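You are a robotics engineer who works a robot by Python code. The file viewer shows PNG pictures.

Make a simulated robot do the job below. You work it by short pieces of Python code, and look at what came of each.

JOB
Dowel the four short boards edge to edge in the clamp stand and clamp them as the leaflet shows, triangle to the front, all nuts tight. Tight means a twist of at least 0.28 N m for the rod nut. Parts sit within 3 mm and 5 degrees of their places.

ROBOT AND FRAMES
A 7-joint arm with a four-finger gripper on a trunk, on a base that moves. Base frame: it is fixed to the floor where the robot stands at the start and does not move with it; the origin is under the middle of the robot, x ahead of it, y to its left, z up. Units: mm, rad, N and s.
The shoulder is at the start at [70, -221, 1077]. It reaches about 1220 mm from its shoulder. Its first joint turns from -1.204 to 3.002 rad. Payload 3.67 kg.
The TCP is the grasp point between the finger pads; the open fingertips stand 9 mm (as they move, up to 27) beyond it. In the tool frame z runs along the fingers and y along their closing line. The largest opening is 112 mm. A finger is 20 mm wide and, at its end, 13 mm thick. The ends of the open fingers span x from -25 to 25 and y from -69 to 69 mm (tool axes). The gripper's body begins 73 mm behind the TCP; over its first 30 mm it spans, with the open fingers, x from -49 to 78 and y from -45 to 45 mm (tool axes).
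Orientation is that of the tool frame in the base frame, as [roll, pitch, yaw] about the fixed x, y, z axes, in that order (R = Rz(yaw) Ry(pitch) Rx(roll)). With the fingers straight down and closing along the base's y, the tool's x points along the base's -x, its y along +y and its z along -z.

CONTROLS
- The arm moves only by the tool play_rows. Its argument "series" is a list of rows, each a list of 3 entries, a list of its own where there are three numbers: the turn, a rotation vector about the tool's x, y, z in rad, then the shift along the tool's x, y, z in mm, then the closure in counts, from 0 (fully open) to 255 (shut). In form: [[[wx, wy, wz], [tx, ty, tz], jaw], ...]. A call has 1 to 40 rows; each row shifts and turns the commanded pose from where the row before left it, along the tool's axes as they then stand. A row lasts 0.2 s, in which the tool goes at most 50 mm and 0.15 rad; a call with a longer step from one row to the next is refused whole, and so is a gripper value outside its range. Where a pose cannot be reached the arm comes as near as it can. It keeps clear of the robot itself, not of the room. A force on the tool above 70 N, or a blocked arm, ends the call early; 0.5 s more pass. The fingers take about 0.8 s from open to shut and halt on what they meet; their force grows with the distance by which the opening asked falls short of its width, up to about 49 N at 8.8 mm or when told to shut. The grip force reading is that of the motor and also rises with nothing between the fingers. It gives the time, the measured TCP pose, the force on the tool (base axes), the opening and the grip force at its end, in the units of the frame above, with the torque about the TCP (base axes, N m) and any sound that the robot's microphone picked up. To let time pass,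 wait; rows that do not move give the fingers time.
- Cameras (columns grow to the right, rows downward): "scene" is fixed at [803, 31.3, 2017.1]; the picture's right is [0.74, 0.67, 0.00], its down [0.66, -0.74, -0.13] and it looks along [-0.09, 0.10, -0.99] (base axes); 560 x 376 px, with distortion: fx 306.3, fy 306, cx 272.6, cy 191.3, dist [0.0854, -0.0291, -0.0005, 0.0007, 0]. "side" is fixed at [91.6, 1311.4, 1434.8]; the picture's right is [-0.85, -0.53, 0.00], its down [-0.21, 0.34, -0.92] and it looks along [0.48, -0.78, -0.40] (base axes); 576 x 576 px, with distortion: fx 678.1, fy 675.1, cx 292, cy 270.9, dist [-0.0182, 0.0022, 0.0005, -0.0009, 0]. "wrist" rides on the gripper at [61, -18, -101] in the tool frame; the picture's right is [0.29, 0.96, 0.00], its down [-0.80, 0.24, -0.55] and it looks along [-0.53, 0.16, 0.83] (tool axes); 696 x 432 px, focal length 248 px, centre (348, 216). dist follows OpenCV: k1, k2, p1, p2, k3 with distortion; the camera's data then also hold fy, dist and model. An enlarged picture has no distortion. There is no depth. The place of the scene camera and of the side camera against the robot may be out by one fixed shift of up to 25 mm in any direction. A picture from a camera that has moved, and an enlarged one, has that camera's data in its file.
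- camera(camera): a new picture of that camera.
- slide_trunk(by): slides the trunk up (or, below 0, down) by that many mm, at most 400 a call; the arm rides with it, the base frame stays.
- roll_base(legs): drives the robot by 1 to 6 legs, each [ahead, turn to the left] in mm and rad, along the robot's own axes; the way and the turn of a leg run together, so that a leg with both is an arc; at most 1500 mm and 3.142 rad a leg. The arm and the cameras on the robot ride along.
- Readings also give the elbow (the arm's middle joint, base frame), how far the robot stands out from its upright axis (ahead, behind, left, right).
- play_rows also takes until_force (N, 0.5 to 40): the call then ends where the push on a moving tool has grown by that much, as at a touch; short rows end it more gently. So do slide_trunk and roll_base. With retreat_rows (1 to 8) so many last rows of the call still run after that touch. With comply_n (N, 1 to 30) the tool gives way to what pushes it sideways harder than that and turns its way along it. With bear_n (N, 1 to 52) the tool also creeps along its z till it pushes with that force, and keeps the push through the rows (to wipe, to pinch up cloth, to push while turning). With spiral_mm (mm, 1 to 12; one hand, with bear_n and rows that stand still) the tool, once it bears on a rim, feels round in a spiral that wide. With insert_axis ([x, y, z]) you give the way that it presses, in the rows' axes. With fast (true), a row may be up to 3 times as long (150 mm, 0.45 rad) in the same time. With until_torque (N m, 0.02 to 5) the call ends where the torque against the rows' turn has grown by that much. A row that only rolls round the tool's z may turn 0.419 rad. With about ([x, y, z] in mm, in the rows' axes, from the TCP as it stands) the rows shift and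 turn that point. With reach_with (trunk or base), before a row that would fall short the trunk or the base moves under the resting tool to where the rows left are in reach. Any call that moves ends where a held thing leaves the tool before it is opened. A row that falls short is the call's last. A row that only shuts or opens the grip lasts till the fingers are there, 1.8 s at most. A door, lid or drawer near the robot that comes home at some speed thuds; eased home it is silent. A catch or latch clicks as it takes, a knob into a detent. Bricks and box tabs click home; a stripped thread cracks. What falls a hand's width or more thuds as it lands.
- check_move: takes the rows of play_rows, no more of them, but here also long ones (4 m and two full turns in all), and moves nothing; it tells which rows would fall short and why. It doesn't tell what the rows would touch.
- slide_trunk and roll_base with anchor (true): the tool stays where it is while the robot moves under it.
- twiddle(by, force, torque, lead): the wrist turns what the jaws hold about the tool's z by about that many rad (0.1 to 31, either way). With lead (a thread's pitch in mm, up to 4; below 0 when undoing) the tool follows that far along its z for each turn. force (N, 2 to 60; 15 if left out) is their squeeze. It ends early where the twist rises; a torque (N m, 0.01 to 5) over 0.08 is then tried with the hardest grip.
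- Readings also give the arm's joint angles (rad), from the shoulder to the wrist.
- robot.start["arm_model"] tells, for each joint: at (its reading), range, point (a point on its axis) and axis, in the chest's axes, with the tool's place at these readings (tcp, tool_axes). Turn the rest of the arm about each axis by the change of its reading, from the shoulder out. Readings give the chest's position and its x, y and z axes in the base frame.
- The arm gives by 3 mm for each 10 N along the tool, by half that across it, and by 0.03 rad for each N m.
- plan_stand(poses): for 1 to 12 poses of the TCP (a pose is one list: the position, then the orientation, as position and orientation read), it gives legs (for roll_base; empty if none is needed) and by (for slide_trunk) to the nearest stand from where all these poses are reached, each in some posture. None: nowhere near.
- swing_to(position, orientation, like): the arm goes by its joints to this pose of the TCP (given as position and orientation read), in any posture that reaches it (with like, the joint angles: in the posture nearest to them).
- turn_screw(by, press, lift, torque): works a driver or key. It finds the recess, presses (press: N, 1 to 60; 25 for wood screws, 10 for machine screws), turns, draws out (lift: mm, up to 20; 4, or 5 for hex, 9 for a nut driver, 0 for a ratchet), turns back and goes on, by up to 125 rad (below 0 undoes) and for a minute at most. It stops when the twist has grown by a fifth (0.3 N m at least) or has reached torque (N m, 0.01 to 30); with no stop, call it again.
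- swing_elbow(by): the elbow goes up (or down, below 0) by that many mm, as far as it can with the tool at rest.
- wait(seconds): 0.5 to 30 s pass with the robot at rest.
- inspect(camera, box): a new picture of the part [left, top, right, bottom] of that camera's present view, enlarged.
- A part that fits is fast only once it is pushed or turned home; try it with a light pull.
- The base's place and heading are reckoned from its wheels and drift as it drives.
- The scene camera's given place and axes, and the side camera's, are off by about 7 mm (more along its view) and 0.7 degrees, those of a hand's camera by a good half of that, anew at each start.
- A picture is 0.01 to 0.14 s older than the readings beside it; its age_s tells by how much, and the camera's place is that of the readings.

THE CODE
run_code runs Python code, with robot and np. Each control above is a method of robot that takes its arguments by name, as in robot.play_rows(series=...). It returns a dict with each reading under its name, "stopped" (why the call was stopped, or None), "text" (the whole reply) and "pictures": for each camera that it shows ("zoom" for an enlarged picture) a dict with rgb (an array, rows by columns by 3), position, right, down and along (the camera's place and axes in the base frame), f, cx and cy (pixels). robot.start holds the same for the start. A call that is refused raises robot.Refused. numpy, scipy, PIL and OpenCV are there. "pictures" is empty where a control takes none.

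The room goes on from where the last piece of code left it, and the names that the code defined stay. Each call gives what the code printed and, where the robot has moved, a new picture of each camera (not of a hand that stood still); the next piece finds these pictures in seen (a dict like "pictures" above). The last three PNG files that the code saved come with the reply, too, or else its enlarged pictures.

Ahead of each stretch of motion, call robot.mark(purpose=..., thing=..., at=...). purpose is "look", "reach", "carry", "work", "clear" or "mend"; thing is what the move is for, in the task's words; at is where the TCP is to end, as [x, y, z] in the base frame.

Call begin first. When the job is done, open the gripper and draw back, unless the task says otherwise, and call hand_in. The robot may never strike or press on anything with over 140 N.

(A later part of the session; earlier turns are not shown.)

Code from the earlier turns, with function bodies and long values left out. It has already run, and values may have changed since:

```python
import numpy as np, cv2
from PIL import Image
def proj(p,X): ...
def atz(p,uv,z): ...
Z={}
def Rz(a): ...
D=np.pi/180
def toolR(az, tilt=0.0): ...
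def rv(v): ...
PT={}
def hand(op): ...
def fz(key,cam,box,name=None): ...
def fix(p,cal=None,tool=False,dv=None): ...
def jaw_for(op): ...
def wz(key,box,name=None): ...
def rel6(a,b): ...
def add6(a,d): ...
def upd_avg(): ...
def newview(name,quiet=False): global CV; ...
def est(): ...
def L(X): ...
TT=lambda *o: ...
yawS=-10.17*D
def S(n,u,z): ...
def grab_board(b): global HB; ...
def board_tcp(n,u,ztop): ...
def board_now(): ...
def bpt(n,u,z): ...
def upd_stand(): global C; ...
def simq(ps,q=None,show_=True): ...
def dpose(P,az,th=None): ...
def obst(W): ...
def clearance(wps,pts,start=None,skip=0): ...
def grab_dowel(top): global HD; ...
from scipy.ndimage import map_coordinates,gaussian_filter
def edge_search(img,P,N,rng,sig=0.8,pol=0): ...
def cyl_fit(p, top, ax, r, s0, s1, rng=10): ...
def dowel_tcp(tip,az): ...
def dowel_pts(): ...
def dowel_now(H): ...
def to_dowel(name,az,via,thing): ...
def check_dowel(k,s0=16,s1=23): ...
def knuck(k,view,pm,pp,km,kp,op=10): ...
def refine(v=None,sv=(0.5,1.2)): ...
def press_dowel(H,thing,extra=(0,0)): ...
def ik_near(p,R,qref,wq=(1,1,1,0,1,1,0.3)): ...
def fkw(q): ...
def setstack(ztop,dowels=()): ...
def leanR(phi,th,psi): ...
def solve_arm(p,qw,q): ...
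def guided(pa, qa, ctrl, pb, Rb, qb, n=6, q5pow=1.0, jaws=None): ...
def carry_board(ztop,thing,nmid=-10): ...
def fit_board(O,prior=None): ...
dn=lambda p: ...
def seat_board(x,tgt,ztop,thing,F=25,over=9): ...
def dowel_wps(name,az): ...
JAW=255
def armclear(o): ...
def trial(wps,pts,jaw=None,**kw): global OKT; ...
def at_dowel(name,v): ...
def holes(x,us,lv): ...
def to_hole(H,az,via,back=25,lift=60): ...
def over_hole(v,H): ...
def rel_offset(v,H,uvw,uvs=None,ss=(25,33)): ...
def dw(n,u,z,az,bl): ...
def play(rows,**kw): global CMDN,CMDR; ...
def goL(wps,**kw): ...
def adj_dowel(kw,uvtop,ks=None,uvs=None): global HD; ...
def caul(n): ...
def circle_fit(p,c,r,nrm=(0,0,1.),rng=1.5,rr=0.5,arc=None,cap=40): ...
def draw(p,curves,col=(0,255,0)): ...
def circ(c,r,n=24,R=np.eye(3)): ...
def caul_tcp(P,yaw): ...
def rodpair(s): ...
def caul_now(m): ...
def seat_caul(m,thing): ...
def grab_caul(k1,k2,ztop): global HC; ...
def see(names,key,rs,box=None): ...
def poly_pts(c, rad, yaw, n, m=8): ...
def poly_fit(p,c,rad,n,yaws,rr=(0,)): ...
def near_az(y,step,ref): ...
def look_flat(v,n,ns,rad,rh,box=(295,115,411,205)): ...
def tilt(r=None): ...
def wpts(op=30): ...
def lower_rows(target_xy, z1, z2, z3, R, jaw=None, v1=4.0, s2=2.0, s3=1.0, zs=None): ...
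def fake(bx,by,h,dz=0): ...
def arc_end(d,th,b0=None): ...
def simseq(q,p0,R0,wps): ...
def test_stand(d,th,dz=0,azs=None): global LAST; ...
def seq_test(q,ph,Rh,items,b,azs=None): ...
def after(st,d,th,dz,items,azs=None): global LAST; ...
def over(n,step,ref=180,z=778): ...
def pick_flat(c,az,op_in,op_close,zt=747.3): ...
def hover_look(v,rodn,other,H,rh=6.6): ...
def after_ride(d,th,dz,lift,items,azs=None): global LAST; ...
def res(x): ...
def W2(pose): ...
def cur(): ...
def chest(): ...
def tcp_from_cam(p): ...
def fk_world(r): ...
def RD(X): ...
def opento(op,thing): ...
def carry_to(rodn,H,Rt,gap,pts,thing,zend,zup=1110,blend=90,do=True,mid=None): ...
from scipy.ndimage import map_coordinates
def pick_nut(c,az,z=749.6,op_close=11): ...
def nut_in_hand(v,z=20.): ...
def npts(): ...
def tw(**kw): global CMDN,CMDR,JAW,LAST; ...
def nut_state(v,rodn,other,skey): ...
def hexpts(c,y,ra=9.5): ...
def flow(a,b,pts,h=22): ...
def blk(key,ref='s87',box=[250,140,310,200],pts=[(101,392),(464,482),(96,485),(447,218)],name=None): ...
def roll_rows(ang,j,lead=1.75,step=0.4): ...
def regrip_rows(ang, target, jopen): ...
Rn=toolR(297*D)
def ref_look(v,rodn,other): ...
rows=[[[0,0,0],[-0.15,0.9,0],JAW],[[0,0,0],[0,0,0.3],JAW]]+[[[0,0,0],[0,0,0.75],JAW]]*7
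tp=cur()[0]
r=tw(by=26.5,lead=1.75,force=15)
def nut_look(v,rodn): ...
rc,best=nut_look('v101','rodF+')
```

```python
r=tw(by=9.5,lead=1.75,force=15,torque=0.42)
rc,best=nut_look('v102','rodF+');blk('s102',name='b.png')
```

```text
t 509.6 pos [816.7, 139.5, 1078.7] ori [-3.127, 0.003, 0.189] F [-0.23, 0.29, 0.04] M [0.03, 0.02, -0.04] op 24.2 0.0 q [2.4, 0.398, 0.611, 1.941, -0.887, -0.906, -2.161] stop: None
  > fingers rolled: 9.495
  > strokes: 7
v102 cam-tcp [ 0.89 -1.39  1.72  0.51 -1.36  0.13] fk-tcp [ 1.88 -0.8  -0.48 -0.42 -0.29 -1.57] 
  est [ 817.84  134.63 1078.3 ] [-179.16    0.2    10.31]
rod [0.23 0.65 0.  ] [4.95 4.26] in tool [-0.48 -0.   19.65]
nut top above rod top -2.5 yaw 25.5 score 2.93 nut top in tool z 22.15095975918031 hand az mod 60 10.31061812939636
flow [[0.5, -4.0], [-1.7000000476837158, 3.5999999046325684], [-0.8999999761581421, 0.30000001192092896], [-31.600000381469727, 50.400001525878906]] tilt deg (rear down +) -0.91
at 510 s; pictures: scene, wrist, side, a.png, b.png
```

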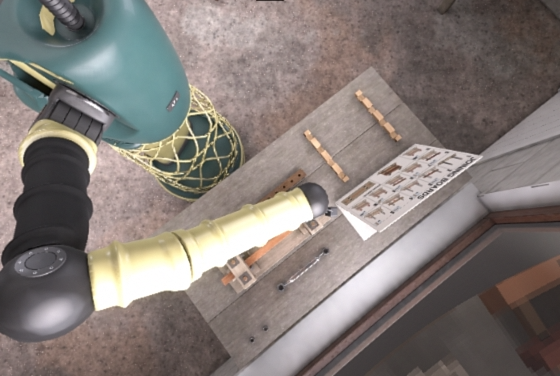

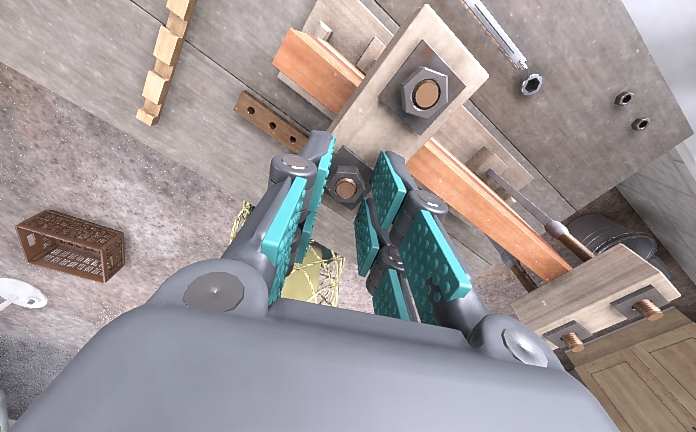

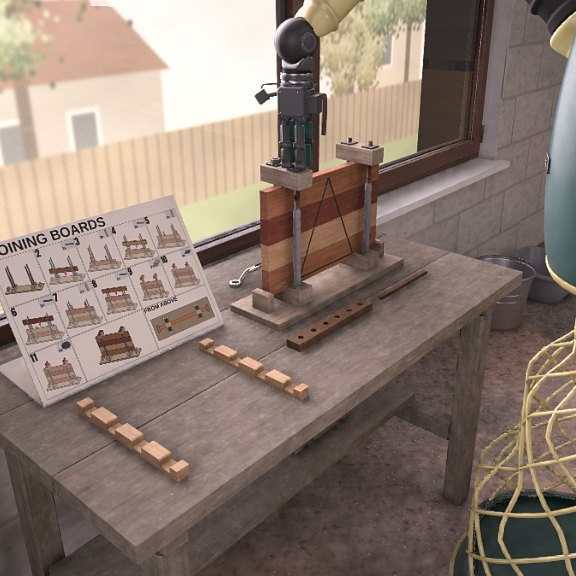

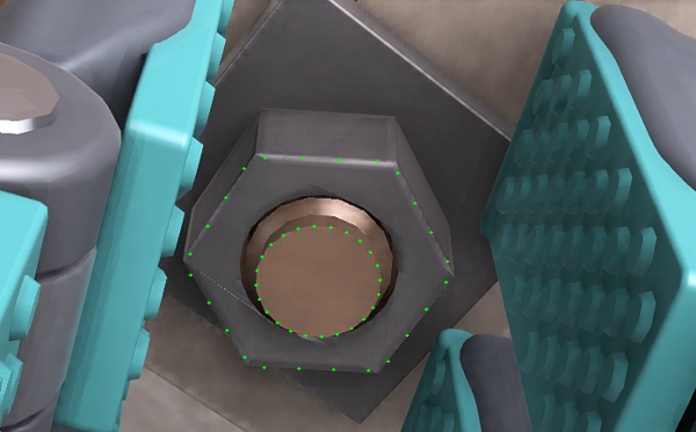

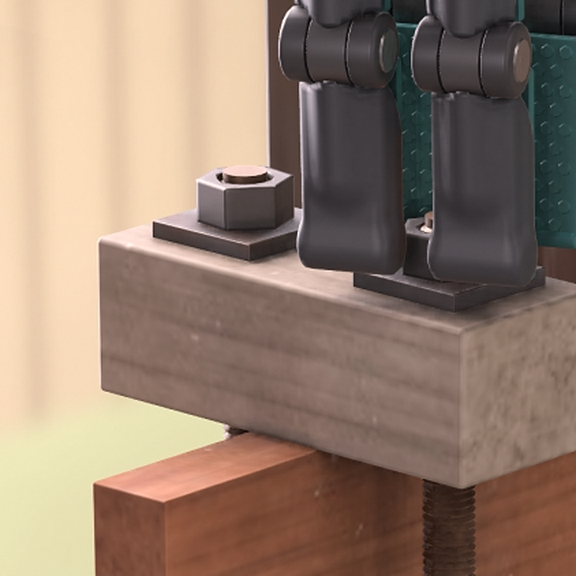

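```python
print(r['text'][-200:])
tp,tR=est();az_now=np.arctan2(tR[1,0],tR[0,0]);ang=-((best[1]-az_now+30*D)%(60*D)-30*D);print('align roll',ang/D)
rows=regrip_rows(ang,np.r_[rc[:2],tp[2]-1.6],jaw_for(26))+[[[0,0,0],[0,0,0],255]]+[[[0,0,0],[0,0,0],255]]*2
r=play(rows)
rows=[[[0,0,0.1],[0,0,0.028],255]]*6+[[[0,0,0],[0,0,0],255]]*0
r=play(rows,until_torque=0.42);rc,best=nut_look('v103','rodF+');blk('s103',name='b.png')
```

```text
ands out: [770.0, 280.0, 300.0, 495.0]
chest position: [133.2, 67.9, 1235.6]
chest axes: [[0.9677, 0.2522, -0.0002], [-0.2522, 0.9677, 0.0002], [0.0002, -0.0002, 1.0]]
fingers rolled: 9.495
strokes: 7
align roll -15.189381870603638
t 511.3 pos [816.3, 140.0, 1076.3] ori [-3.14, -0.003, 0.456] F [2.17, 0.97, 1.0] M [0.02, 0.0, 0.0] op 16.1 48.8 q [2.374, 0.422, 0.649, 1.944, -0.946, -0.939, -2.381] stop: None
  > joints allow a turn about the tool's z of: [3.665, -0.698]
  meas-cmd mrad [ 2.67 -1.48  1.9 ]
t 513.4 pos [816.4, 140.0, 1076.2] ori [-3.137, -0.001, -0.138] F [-1.3, 1.9, 0.0] M [-0.06, 0.02, 0.13] op 16.1 48.2 q [2.435, 0.339, 0.546, 1.944, -0.824, -0.852, -1.876] stop: None
  > joints allow a turn about the tool's z of: [2.967, -1.396]
  meas-cmd mrad [ 4.32 -1.14  7.9 ]
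v103 cam-tcp [ 1.68 -2.01 -0.84 -2.94  0.86 -0.73] fk-tcp [ 2.35  0.06 -0.09 -1.73  0.91  1.17] 
  est [ 818.19  134.69 1076.52] [-179.83   -0.09   -8.46]
rod [0.7  0.68 0.  ] [4.97 3.31] in tool [-0.51 -0.03 17.87]
nut top above rod top -2.25 yaw 49.5 score 2.53 nut top in tool z 20.118263430075473 hand az mod 60 51.538412005970706
flow [[1.600000023841858, -4.400000095367432], [-1.5, 4.800000190734863], [-0.10000000149011612, 0.699999988079071], [-99.0999984741211, 56.29999923706055]] tilt deg (rear down +) -1.1
at 513 s; pictures: scene, wrist, side, a.png, b.png
```

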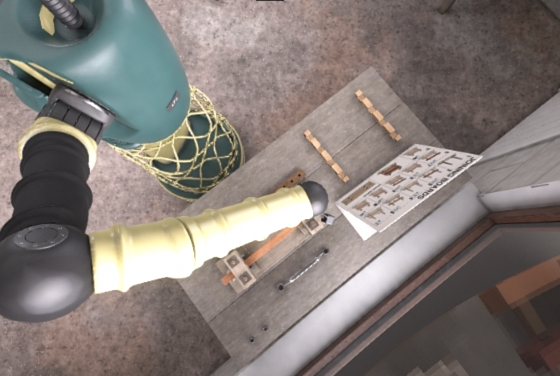

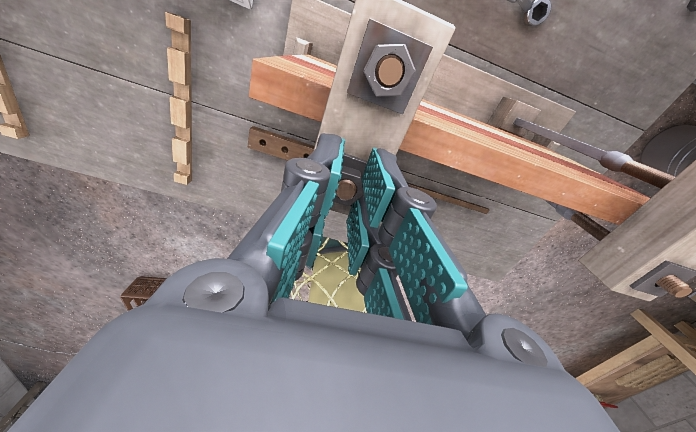

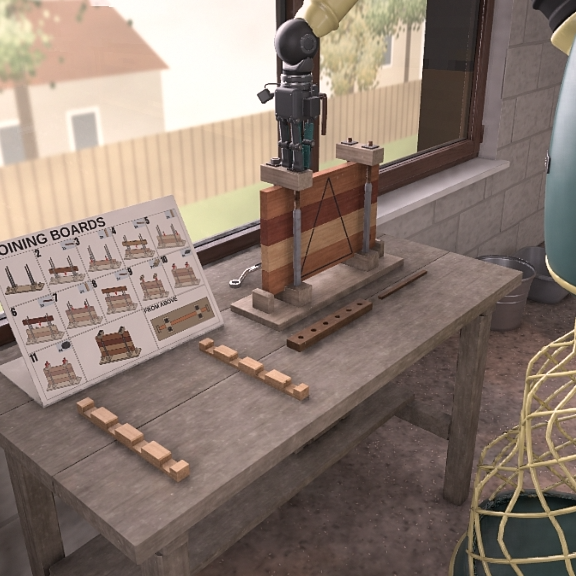

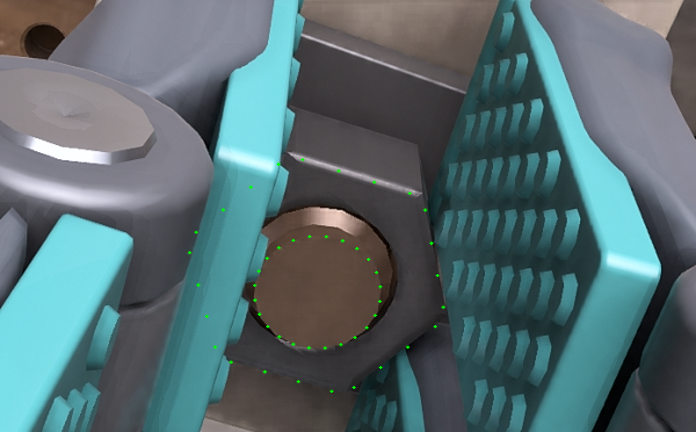

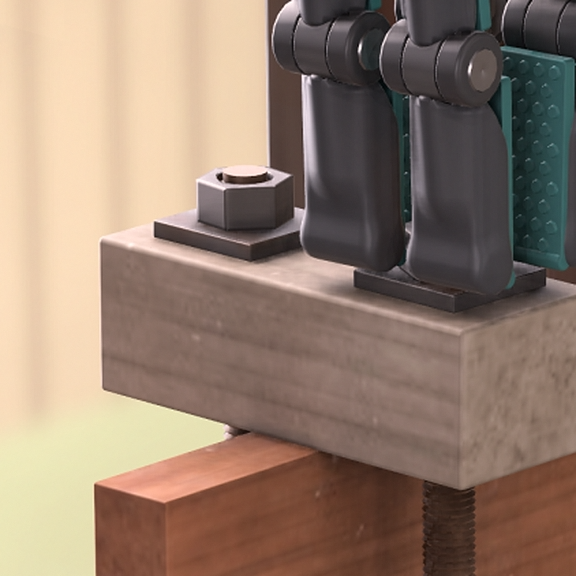

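```python
def turn(ang,dT,step=0.12):
    n=int(round(ang/step));r=play([[[0,0,ang/n],[0,0,ang/n*0.28],255]]*n,until_torque=dT);return r
r=turn(1.2,0.3);blk('s104',name='b.png');print(robot.wait(seconds=0.5)['moment'])
```

```text
t 516.5 pos [816.4, 140.0, 1075.9] ori [-3.136, 0.005, -1.334] F [2.1, -1.5, -0.3] M [0.02, -0.02, 0.33] op 16.1 48.2 q [2.539, 0.124, 0.342, 1.946, -0.459, -0.698, -0.972] stop: None
  > joints allow a turn about the tool's z of: [1.745, -2.618]
  meas-cmd mrad [ 6.04 -3.82 11.89]
flow [[3.0999999046325684, -5.300000190734863], [-0.8999999761581421, 6.5], [0.5, 1.100000023841858], [-77.9000015258789, 17.600000381469727]] tilt deg (rear down +) -1.41
[0.0, -0.05, 0.16]
at 517 s; pictures: scene, wrist, side, b.png
```

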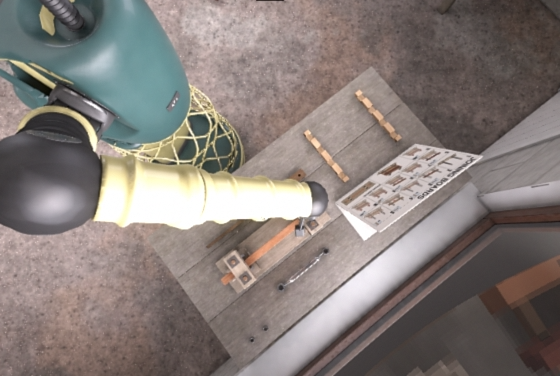

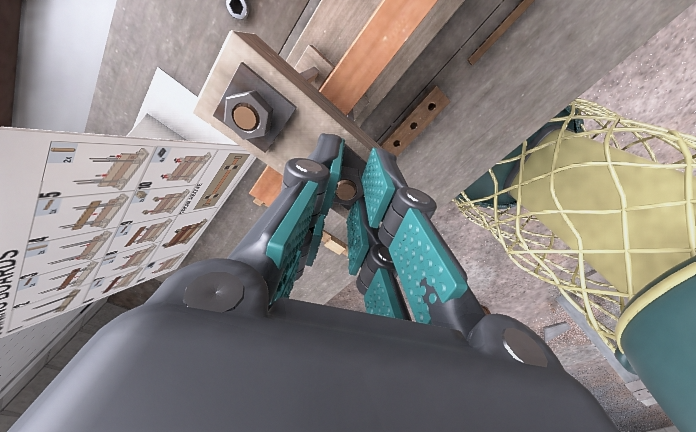

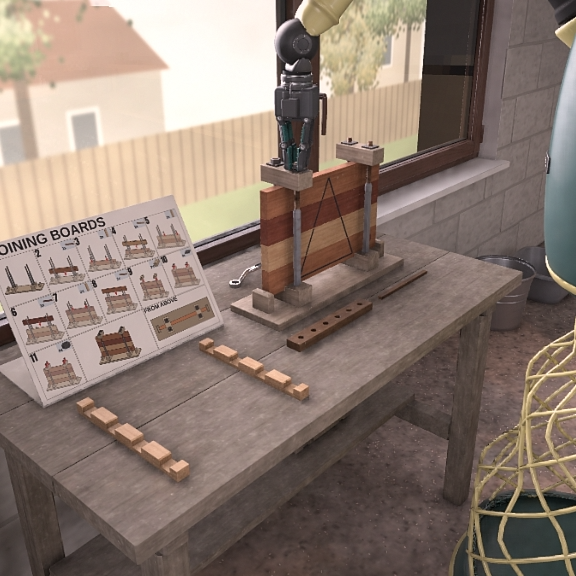

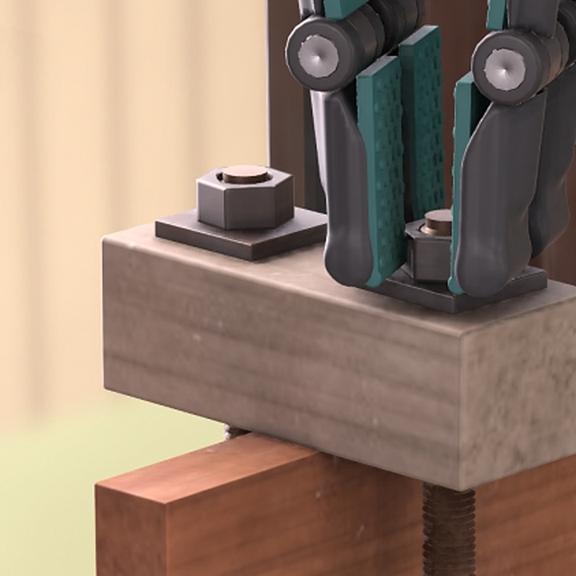

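```python
r=turn(0.6,0.45);blk('s105',name='b.png');rc,best=nut_look('v105','rodF+')
```

```text
t 518.6 pos [816.4, 140.0, 1076.1] ori [-3.141, 0.002, -1.756] F [0.4, -0.7, 0.6] M [0.0, -0.03, 0.08] op 17.2 48.9 q [2.566, 0.044, 0.274, 1.944, -0.298, -0.667, -0.684] stop: stopped in row 5: the torque grew by the amount asked; the commanded pose is now the measured one
  > joints allow a turn about the tool's z of: [1.396, -2.967]
  > stopped in row 5: the torque grew by the amount asked; the commanded pose is now the measured one
  meas-cmd mrad [ -1.55   1.01 183.96]
flow [[3.5, -5.400000095367432], [-0.800000011920929, 7.099999904632568], [0.699999988079071, 1.2999999523162842], [-62.599998474121094, 43.79999923706055]] tilt deg (rear down +) -1.51
v105 cam-tcp [-0.06 -2.14  0.34 -0.87  1.04  1.31] fk-tcp [-0.23 -1.57 -0.63  0.46 -0.09  1.28] 
  est [ 818.   134.1 1076.2] [-179.97    0.1  -101.21]
rod [1.15 0.4  0.  ] [4.95 3.35] in tool [-0.46 -0.07 17.55]
nut top above rod top -3.0 yaw 36.0 score 2.1 nut top in tool z 20.551207823404255 hand az mod 60 18.792865658768562
at 519 s; pictures: scene, wrist, side, b.png, a.png
```

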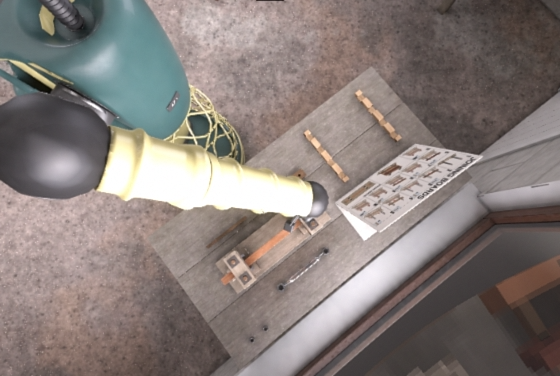

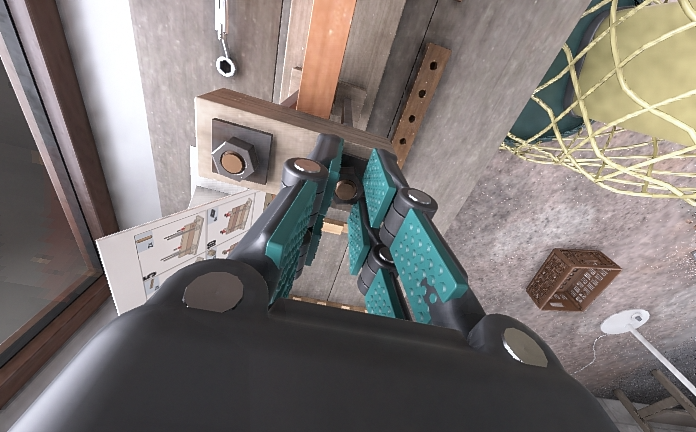

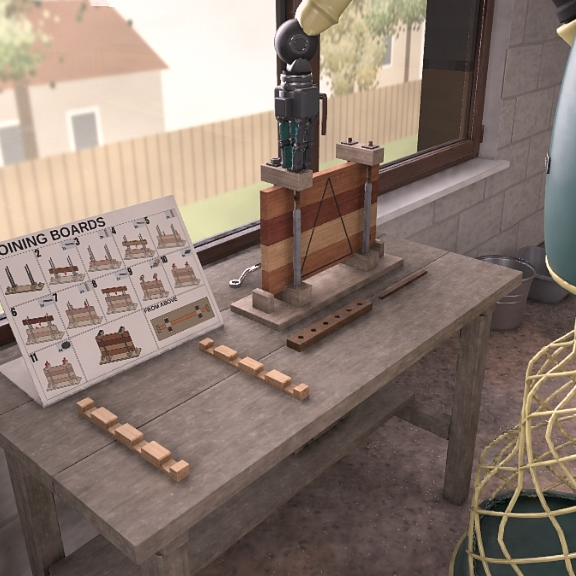

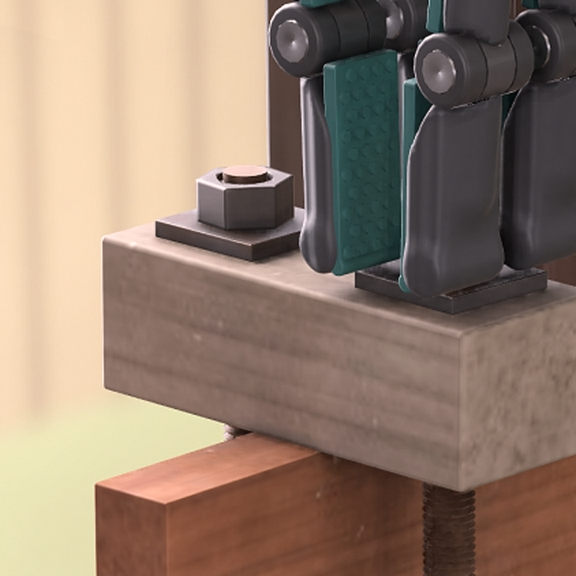

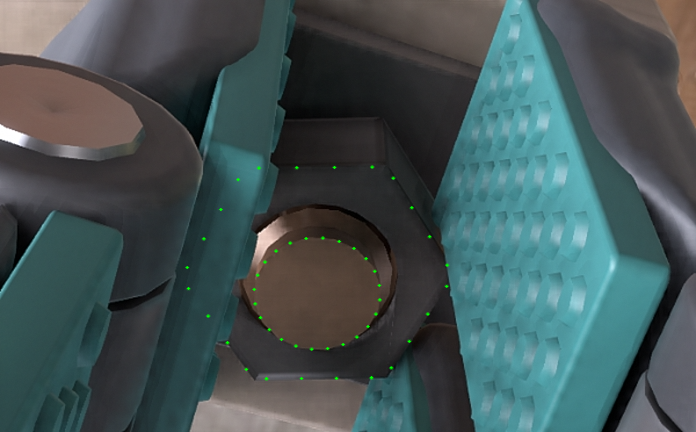

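```python
def other_nut(v,rodn,name='a.png'):
    uv=proj(fix(Z[v]),PT[rodn])[0];u0=np.clip(uv[0]-70,0,696-140);v0=np.clip(uv[1]-43,0,432-87)
    p=fix(wz(v+'o',[u0,v0,u0+140,v0+87]));o=circle_fit(p,PT[rodn]+[.7,.4,0],4.95,rng=2.5,rr=0.1)
    best=max((poly_fit(p,o[0]+[0,0,dz],9.45,6,np.arange(0,60,1.5)*D)+(dz,) for dz in np.arange(-4,3,0.25)));print(rodn,o[0]-PT[rodn],'nut top',best[3],'yaw',best[1]/D,round(best[0],2))
    Image.fromarray(draw(p,[circ(o[0],o[1]),poly_pts(o[0]+[0,0,best[3]],9.45,best[1],6,4)[0]])).save(name);return o[0],best
ro,bo=other_nut('v105','rodR+','c.png')
def step_over(ro,yaw,ref,ztop):
    tp,tR=est();az=near_az(yaw,60*D,ref*D);R_=toolR(az);print('az',az/D)
    wps=[(np.r_[tp[:2],1098],tR,8,None),(np.r_[ro[:2],1100],R_,8,None),(np.r_[ro[:2],ztop],R_,0,None)]
    o,cl=trial(wps,hand(32),v=20,w=0.14,acc=7);return wps,R_
wps,Rn=step_over(ro,bo[1],345,1094)
```

```text
rodR+ [1.4  0.44 0.  ] nut top -1.5 yaw 9.0 5.16
az 369.0
rows 19 ik err 0.0005 max dq 0.12 margin [0.38 0.45 1.94 0.57 1.99 1.01 0.77] arm clear 184 
 end [   2.36    0.41    0.62    1.81   -0.87   -0.99   -2.23    0.    652.04 -224.87 1559.14] 
 [10, 16, 15, 15, 14, 14, 13, 13, 13, 13, 13, 14, 14, 14, 14, 14, 14, 14, 14, 14, 14, 14, 14, 14, 14, 14, 14, 15, 15, 16, 16, 17, 17, 17, 18, 17, 17, 17, 17, 17, 18, 18, 18, 14]
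at 519 s; pictures: c.png
```

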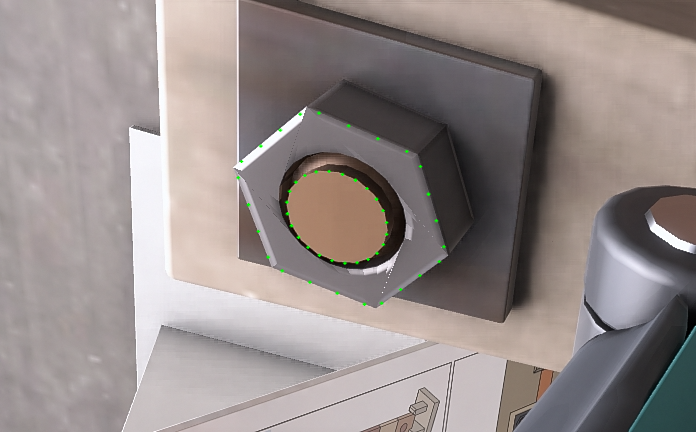

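```python
opento(32,'nut');tp,tR=est()
wps=[(np.r_[tp[:2],1099],tR,9,None),(np.r_[ro[:2],1101],Rn,9,None),(np.r_[ro[:2],1079],Rn,0,None)]
robot.mark(purpose='reach',thing='nut',at=RD(np.r_[ro[:2],1077]))
r=goL(wps,v=20,w=0.14,acc=7);rc,best=nut_look('v106','rodR+');blk('s106',name='b.png')
```

```text
t 519.3 pos [816.4, 140.2, 1076.5] ori [-3.141, 0.004, -1.756] F [-0.1, 0.24, 0.13] M [0.03, 0.0, -0.03] op 32.1 0.1 q [2.566, 0.044, 0.276, 1.943, -0.298, -0.668, -0.684] stop: None
  > joints allow a turn about the tool's z of: [1.396, -2.967]
  meas-cmd mrad [ 1.96 -0.39  0.  ]
t 523.5 pos [876.1, 129.9, 1078.3] ori [-3.141, 0.004, 0.165] F [-0.3, 0.2, -0.2] M [0.03, -0.01, 0.0] op 32.1 0.1 q [2.347, 0.401, 0.604, 1.81, -0.874, -0.965, -2.232] stop: None
  > joints allow a turn about the tool's z of: [3.665, -0.873]
  meas-cmd mrad [-0.02  4.03 -1.59]
  rows 19 err [-1.09 -0.24 -0.7 ] [-0.04  4.04 -1.61]
v106 cam-tcp [ 0.49 -1.33  1.05  0.25 -0.32  1.3 ] fk-tcp [ 0.62 -0.94 -0.1  -2.16 -0.4  -0.37] 
  est [ 876.62  124.39 1077.98] [180.     0.24   8.89]
rod [0.1  0.83 0.  ] [4.97 5.03] in tool [-0.4   0.11 19.43]
nut top above rod top -2.0 yaw 9.0 score 3.14 nut top in tool z 21.42504130868311 hand az mod 60 8.890032070749506
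flow [[3.5999999046325684, -5.400000095367432], [-0.699999988079071, 7.0], [0.699999988079071, 1.100000023841858], [-2.299999952316284, 0.0]] tilt deg (rear down +) -1.49
at 523 s; pictures: scene, wrist, side, a.png, b.png
```

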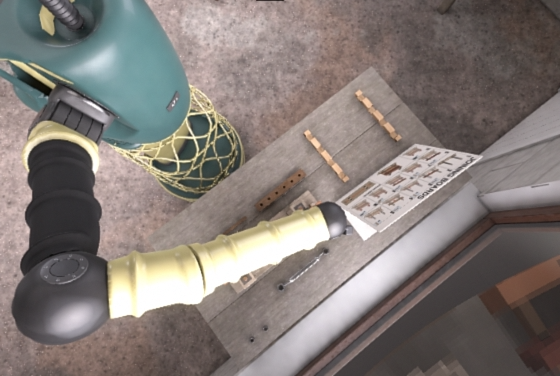

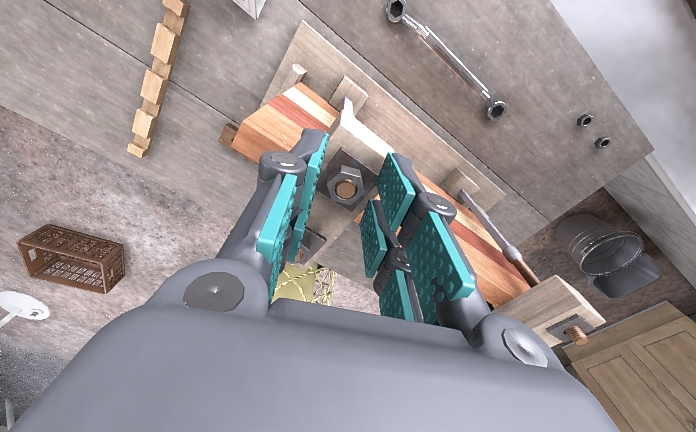

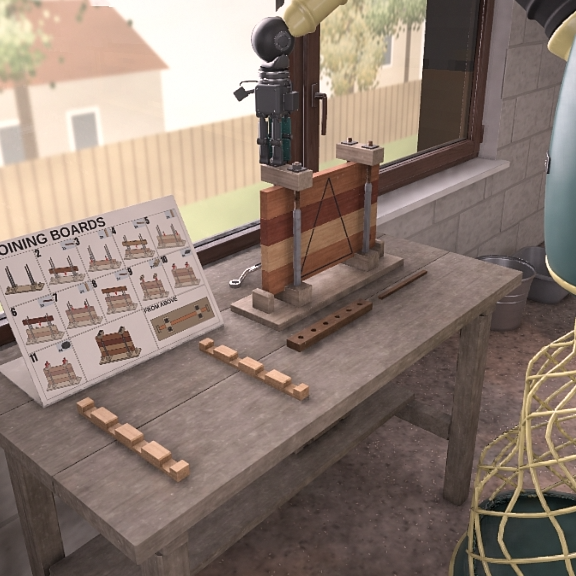

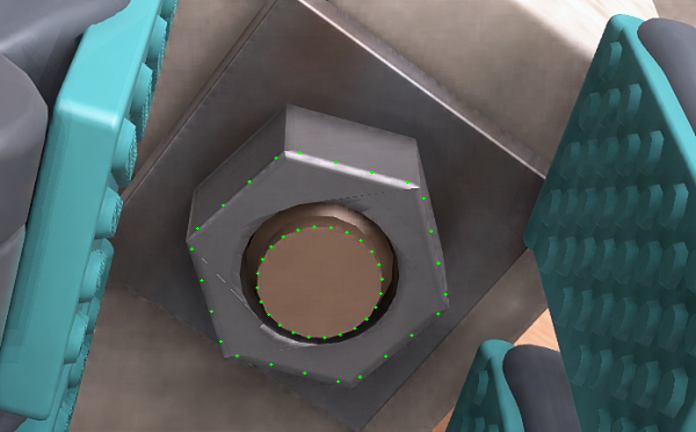

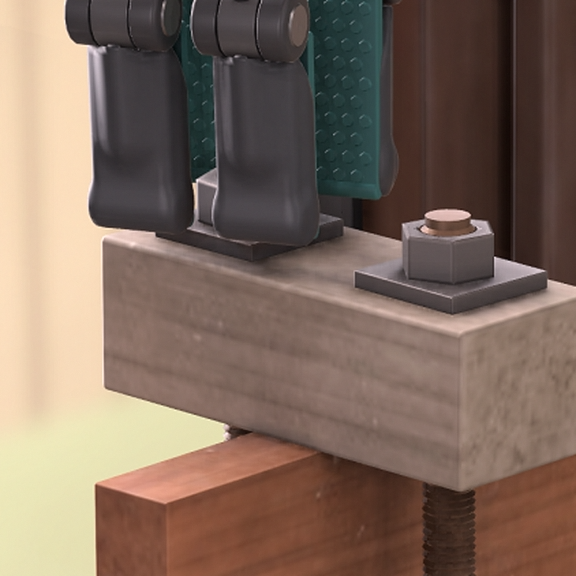

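```python
robot.mark(purpose='work',thing='nut',at=RD(np.r_[rc[:2],1076.5]))
r=play([[[0,0,0],[-0.3,0.1,0.7],jaw_for(24)],[[0,0,0],[0,0,0],255]])
r=turn(3.3,0.45,step=0.15);rc,best=nut_look('v107','rodR+');blk('s107',name='b.png')
```

```text
t 524.6 pos [876.2, 129.7, 1077.9] ori [3.14, 0.006, 0.166] F [-0.2, -2.6, 0.6] M [-0.09, 0.0, 0.03] op 16.2 49.0 q [2.346, 0.401, 0.604, 1.808, -0.874, -0.965, -2.234] stop: None
  > joints allow a turn about the tool's z of: [3.665, -0.873]
  meas-cmd mrad [-2.48  3.65  0.21]
t 530.0 pos [875.1, 129.2, 1077.5] ori [3.138, -0.005, -3.117] F [1.9, -1.9, 0.8] M [0.03, -0.01, 0.26] op 16.2 49.0 q [2.534, -0.173, 0.033, 1.812, 0.194, -0.721, 0.213] stop: None
  > joints allow a turn about the tool's z of: [0.349, -4.189]
  meas-cmd mrad [ 3.6   2.99 17.19]
v107 cam-tcp [-1.36  1.07  1.09 -0.55 -2.33  0.24] fk-tcp [-1.19  0.46  0.62 -0.91 -2.77  2.64] 
  est [ 876.2   123.41 1076.93] [ 179.77   -0.19 -179.19]
rod [0.43 0.07 0.  ] [4.95 5.34] in tool [-0.34 -0.04 18.37]
nut top above rod top -2.25 yaw 4.5 score 2.77 nut top in tool z 20.618480844135295 hand az mod 60 0.8073814619846473
flow [[5.400000095367432, -2.0], [-2.0, 5.800000190734863], [1.399999976158142, 2.4000000953674316], [-2.0, -0.0]] tilt deg (rear down +) -0.94
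at 530 s; pictures: scene, wrist, side, a.png, b.png
```

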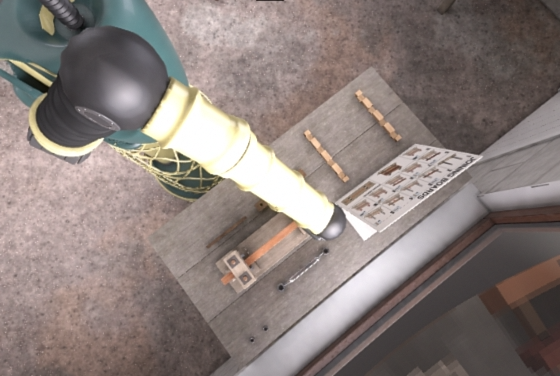

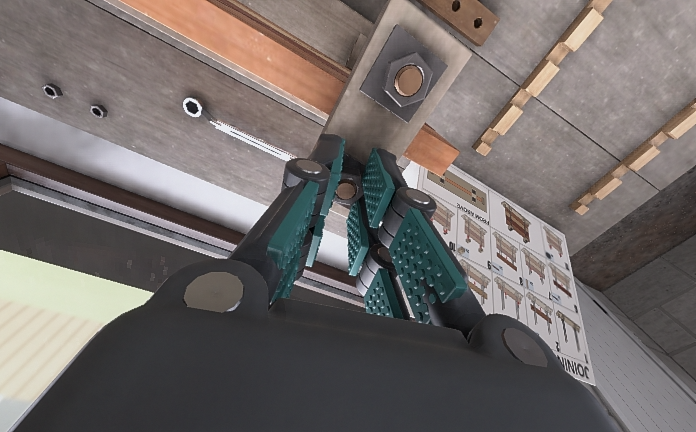

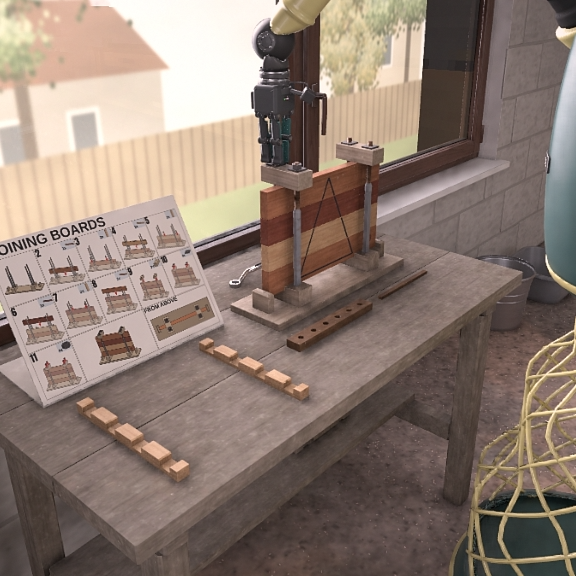

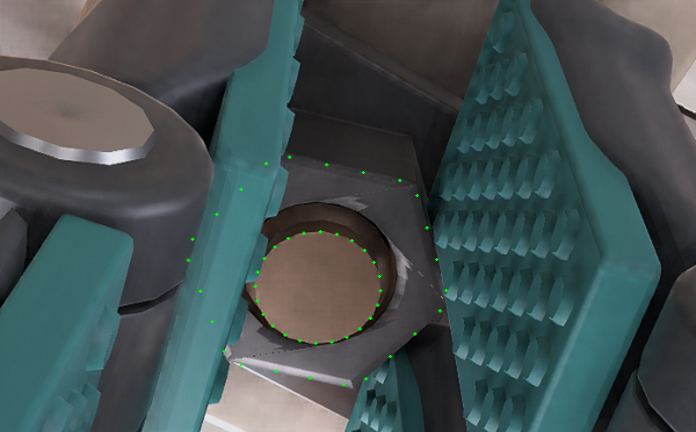

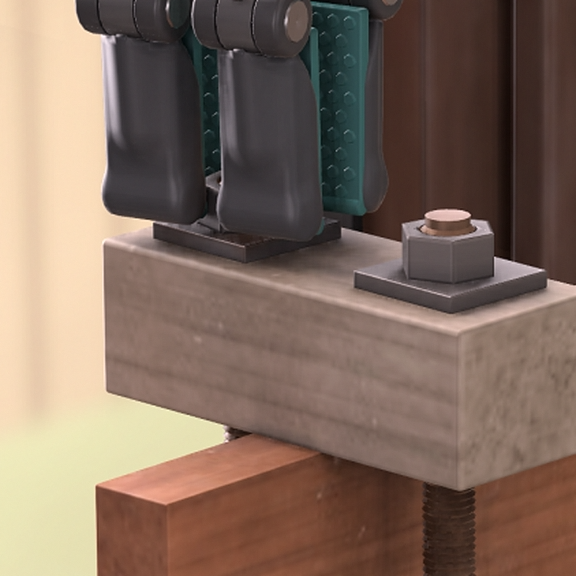

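```python
def washer_fit(v,rodn,z=1046.8,name='c.png',half=85):
    uv=proj(fix(Z[v]),PT[rodn]*[1,1,0]+[0,0,z])[0];u0=np.clip(uv[0]-half,0,696-2*half);h=half*1.24;v0=np.clip(uv[1]-h/2,0,432-h)
    p=fix(wz(v+'w',[u0,v0,u0+2*half,v0+h]));o=circle_fit(p,PT[rodn]+[.7,.4,0],4.95,rng=2.5,rr=0.1);c0=o[0]*[1,1,0]+[0,0,z]
    im=gaussian_filter(p['rgb'].astype(np.float32),(.8,.8,0));gy,gx=np.gradient(im,axis=(0,1))
    def sc(x):
        X,Nn=poly_pts(c0+[x[0],x[1],0],14.85,yawS+x[2]*D,4);P=proj(p,X);T=proj(p,X+np.cross([0,0,1],Nn))-P;N=np.c_[T[:,1],-T[:,0]];N/=np.linalg.norm(N,axis=1)[:,None];P=(P-.5).astype(np.float32)
        g=cv2.remap(gx,P[None,:,0].copy(),P[None,:,1].copy(),cv2.INTER_LINEAR)[0]*N[:,:1]+cv2.remap(gy,P[None,:,0].copy(),P[None,:,1].copy(),cv2.INTER_LINEAR)[0]*N[:,1:]
        return np.sqrt(np.minimum(np.linalg.norm(g,axis=1),40)).mean()
    G_=[(a,b,c) for a in np.arange(-1.5,1.6,.25) for b in np.arange(-1.5,1.6,.25) for c in np.arange(-8,8.1,.5)];s=[sc(x) for x in G_];x=G_[int(np.argmax(s))]
    print(rodn,'washer offset',np.round(x[:2],2),'yaw vs stand',x[2],'score',round(max(s),2))
    Image.fromarray(draw(p,[circ(o[0],o[1]),poly_pts(c0+[x[0],x[1],0],14.85,yawS+x[2]*D,4,5)[0]])).save(name);return p,x
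p,x=washer_fit('v107','rodF+')
```

```text
rodF+ washer offset [-0.25 -1.5 ] yaw vs stand -3.5 score 4.15
at 530 s; pictures: c.png
```

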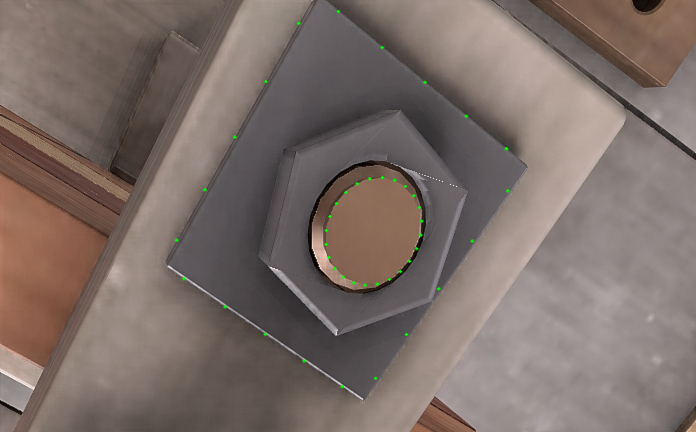

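```python
def edge_dir(p,a,b,z,w=5,n=40):
    a=np.array(a,float);b=np.array(b,float);t=(b-a)/np.linalg.norm(b-a);nn=np.array([t[1],-t[0]]);g=gaussian_filter(p['rgb'].astype(float),(.8,.8,0));pts=[]
    for s in np.linspace(.08,.92,n):
        c=a+(b-a)*s;d=np.arange(-w,w+.01,.1);prof=np.array([map_coordinates(g[...,k],[c[1]+d*nn[1]-.5,c[0]+d*nn[0]-.5],order=1,mode='nearest') for k in range(3)])
        gr=np.linalg.norm(np.gradient(prof,axis=1),axis=0);pts.append(c+d[np.argmax(gaussian_filter(gr,3))]*nn)
    X=np.array([L(np.array(atz(p,q,z)).reshape(3))[:2] for q in pts]);keep=np.ones(len(X),bool)
    for _ in range(4):
        m=X[keep].mean(0);u=np.linalg.svd(X[keep]-m)[2][0];e=(X-m)@np.array([u[1],-u[0]]);keep=np.abs(e)<max(0.04,2*np.median(np.abs(e)))
    ang=(np.arctan2(u[1],u[0])/D+45)%90-45;return round(ang,2),m.round(1),round(e[keep].std(),3)
for a,b in [((168,264),(363,399)),((363,399),(527,166)),((527,166),(320,0)),((315,2),(168,264))]: print('washer',edge_dir(p,a,b,1046.))
for a,b in [((624,122),(410,430)),((624,118),(495,2)),((240,2),(25,420))]: print('block',edge_dir(p,a,b,1042.5,w=7))
p0_=fix(Z['v85y']);
for a,b in [((885-696,306),(1099-696,376)),((1099-696,376),(1194-696,113)),((1194-696,113),(955-696,26)),((955-696,26),(885-696,306))]: print('before',edge_dir(p0_,a,b,1047.))
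```

```text
washer (np.float64(-3.55), array([-14.8, 128.7]), np.float64(0.01))
washer (np.float64(-3.11), array([-29.8, 144.5]), np.float64(0.038))
washer (np.float64(-3.57), array([-44.4, 130.2]), np.float64(0.015))
washer (np.float64(-3.52), array([-31. , 114.4]), np.float64(0.012))
block (np.float64(-1.67), array([-36.2, 153.1]), np.float64(0.017))
block (np.float64(-1.68), array([-53.9, 142.2]), np.float64(0.011))
block (np.float64(-1.62), array([-20.3, 108.4]), np.float64(0.017))
before (np.float64(0.46), array([-14.8, 130.7]), np.float64(0.018))
before (np.float64(1.39), array([-31.8, 144.7]), np.float64(0.013))
before (np.float64(0.39), array([-44.4, 129.4]), np.float64(0.018))
before (np.float64(0.52), array([-32.1, 114.8]), np.float64(0.017))
at 530 s; pictures: none, as the robot has not moved
```

```python
tp,tR=est()
rows=[[[0,0,0],[0,0,0],jaw_for(26)]]+regrip_rows(-(120+3)*D,np.r_[rc[:2],1076.4],jaw_for(26))+[[[0,0,0],[0,0,0],255]]
r=play(rows)
r=turn(1.95,0.40,step=0.15);rc,best=nut_look('v108','rodR+');blk('s108',name='b.png')
```

```text
t 533.4 pos [874.9, 129.4, 1077.9] ori [-3.141, -0.007, -0.98] F [-1.8, -2.0, 0.5] M [0.02, -0.02, -0.04] op 16.2 49.0 q [2.447, 0.225, 0.4, 1.813, -0.606, -0.813, -1.281] stop: None
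  > joints allow a turn about the tool's z of: [2.443, -2.094]
  meas-cmd mrad [-2.63 -4.05  1.67]
t 537.3 pos [875.0, 129.3, 1077.6] ori [-3.141, 0.001, -2.179] F [-1.6, -0.8, 0.2] M [0.0, 0.0, -0.12] op 16.2 48.7 q [2.515, 0.007, 0.19, 1.815, -0.18, -0.714, -0.421] stop: stopped in row 9: the torque grew by the amount asked; the commanded pose is now the measured one
  > joints allow a turn about the tool's z of: [1.222, -3.316]
  > stopped in row 9: the torque grew by the amount asked; the commanded pose is now the measured one
  meas-cmd mrad [  3.84   0.47 152.25]
v108 cam-tcp [-1.92 -0.72  0.65  2.18 -0.67 -1.06] fk-tcp [-0.78 -0.49  0.68  2.19 -1.44 -0.27] 
  est [ 876.12  123.49 1077.16] [-179.88    0.1  -125.37]
rod [0.4 0.4 0. ] [4.95 3.73] in tool [-0.4  -0.07 18.6 ]
nut top above rod top -2.5 yaw 0.0 score 2.81 nut top in tool z 21.09833859811663 hand az mod 60 54.63180048123249
flow [[5.400000095367432, -0.800000011920929], [-3.200000047683716, 5.199999809265137], [0.699999988079071, 2.9000000953674316], [-2.9000000953674316, 0.0]] tilt deg (rear down +) -0.73
at 537 s; pictures: scene, wrist, side, a.png, b.png
```

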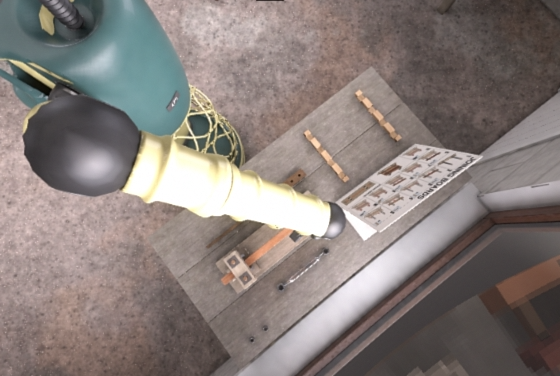

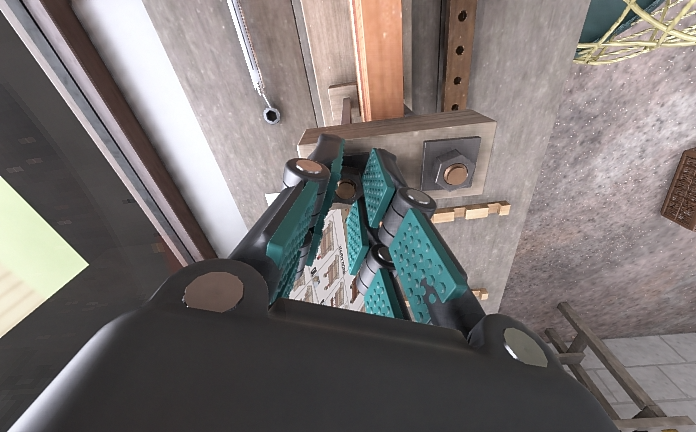

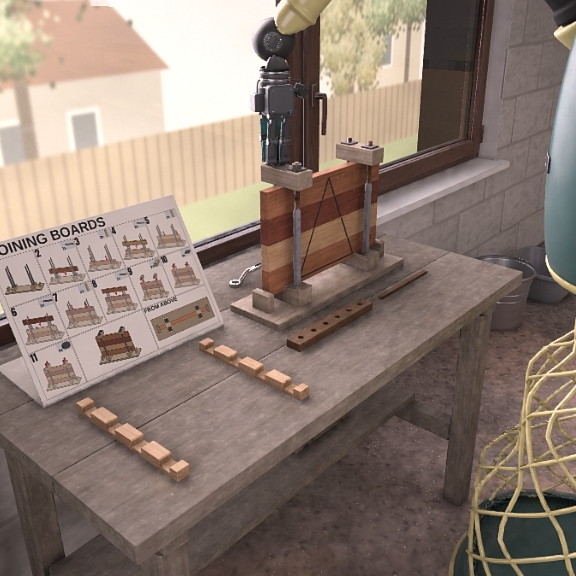

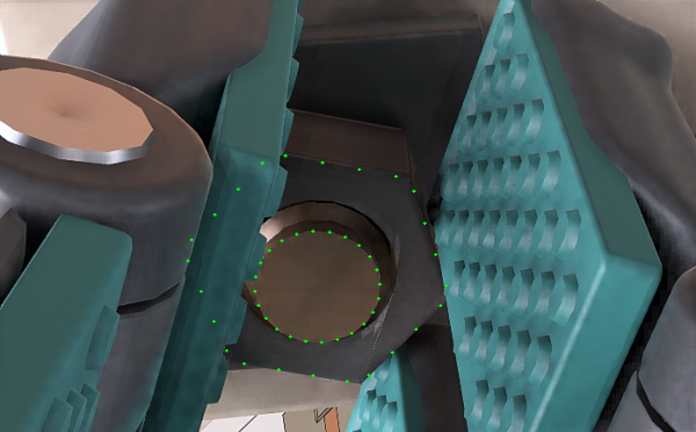

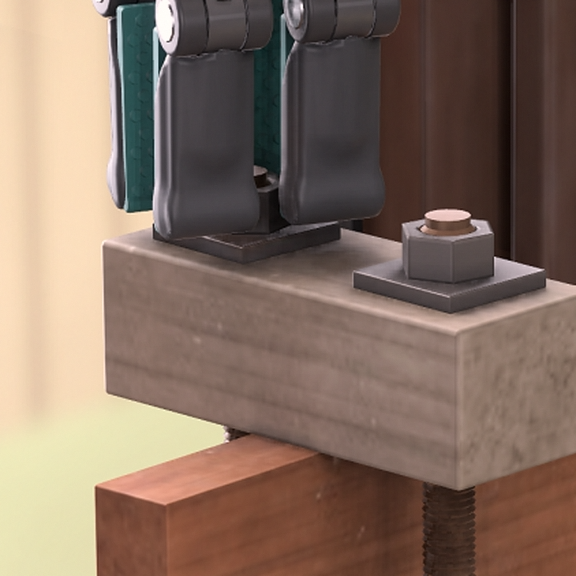

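```python
def quad_yaw(p,c0,z,ra=14.85,y0=0,w=6):
    out=[]
    V=[c0*[1,1,0]+[0,0,z]+Rz(yawS+y0*D)@np.array([sx*ra,sy*ra,0]) for sx,sy in((1,1),(-1,1),(-1,-1),(1,-1))];P=proj(p,V)
    for i in range(4): out.append(edge_dir(p,P[i],P[(i+1)%4],z,w=w))
    return [(float(a),m.tolist(),float(e)) for a,m,e in out]
p,x=washer_fit('v108','rodF+',z=1045.8);print(quad_yaw(p,PT['rodF+']+[x[0]+.5,x[1]+.3,0],1045.8,y0=x[2]))
tp,tR=est()
g,Rg,az=over('nu2',60,250,z=782);print(az/D)
wps=[(tp+[0,0,45],tR,18,None),(np.r_[g[:2],1110],Rg,130,jaw_for(33)),(g,Rg,0,None)]
o,cl=trial(wps,hand(33),v=42);print('final arm',armclear(simq([(np.r_[g[:2],747],Rg)]*2,o[-1,:7],False)),'nu3 in tool',Rg.T@(PT['nu3']-g))
if OKT:
    opento(30,'nut')
    robot.mark(purpose='reach',thing='nut',at=RD([g[0],g[1],750.]))
    r=goL(wps,v=42);tilt();c,y=look_flat('v109','nu2',6,9.5,6.2);blk('s109',name='b.png')
```

```text
rodF+ washer offset [-0.25 -0.5 ] yaw vs stand -3.5 score 3.92
[(-3.42, [-26.6, 144.8], 0.042), (-3.4, [-44.7, 128.8], 0.081), (-3.64, [-30.3, 115.2], 0.021), (-3.67, [-14.7, 129.1], 0.026)]
252.0
rows 22 ik err 0.0006 max dq 0.07 margin [0.4  0.41 2.37 0.7  2.36 1.09 1.9 ] arm clear 97 
 end [   1.99    0.58    0.06    1.38   -0.5    -0.61   -1.1     0.    724.05 -301.15 1379.74] 
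 [11, 19, 31, 37, 36, 36, 39, 46, 54, 61, 70, 80, 92, 98, 89, 82, 78, 77, 78, 82, 89, 95, 102, 108, 116, 124, 131, 138, 145, 149, 151, 153, 155, 156, 158, 157, 156, 155, 155, 155, 155, 153, 145, 130, 115, 100, 86, 71, 56, 41, 35]
final arm 84.87969407489584 nu3 in tool [65.24 -9.02 53.23]
t 537.8 pos [875.4, 129.0, 1077.3] ori [-3.141, 0.001, -2.179] F [-0.59, -0.08, 0.22] M [0.01, -0.02, -0.04] op 30.0 0.3 q [2.515, 0.007, 0.19, 1.813, -0.18, -0.714, -0.421] stop: None
  > joints allow a turn about the tool's z of: [1.222, -3.316]
  meas-cmd mrad [0. 0. 0.]
t 542.7 pos [1027.6, -264.9, 782.1] ori [-3.138, 0.0, -1.876] F [-0.7, -0.1, 0.1] M [-0.03, 0.03, -0.02] op 33.2 0.0 q [1.988, 0.567, 0.049, 1.386, -0.485, -0.599, -1.11] stop: None
  > joints allow a turn about the tool's z of: [5.061, -2.269]
  meas-cmd mrad [-1.12 -3.43 -0.61]
  rows 22 err [ 1.18 -0.42  0.1 ] [-1.11 -3.42 -0.58]
chest [132.3, 67.1, 1236.2] roll,pitch,yaw mrad [ 0.69  0.27 -3.05] elbow [729.9, -292.7, 1382.1] out [842.0, 280.0, 300.0, 632.0]
v109 cam-tcp [-1.23 -1.37 -0.32  1.53 -0.33  1.63] fk-tcp [-0.15  0.41  0.22 -0.43  0.34  0.43] 
  est [1024.55 -272.31  782.14] [-179.77    0.   -108.07]
nu2 seen - known [-0.45  0.58  0.  ] hole r 6.36 yaw 11.0 apothem 9.6 scores 5.8 3.7
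flow [[5.199999809265137, -1.100000023841858], [-3.200000047683716, 5.300000190734863], [0.6000000238418579, 2.9000000953674316], [0.30000001192092896, -0.30000001192092896]] tilt deg (rear down +) -0.77
at 543 s; pictures: scene, wrist, side, c.png, a.png, b.png
```

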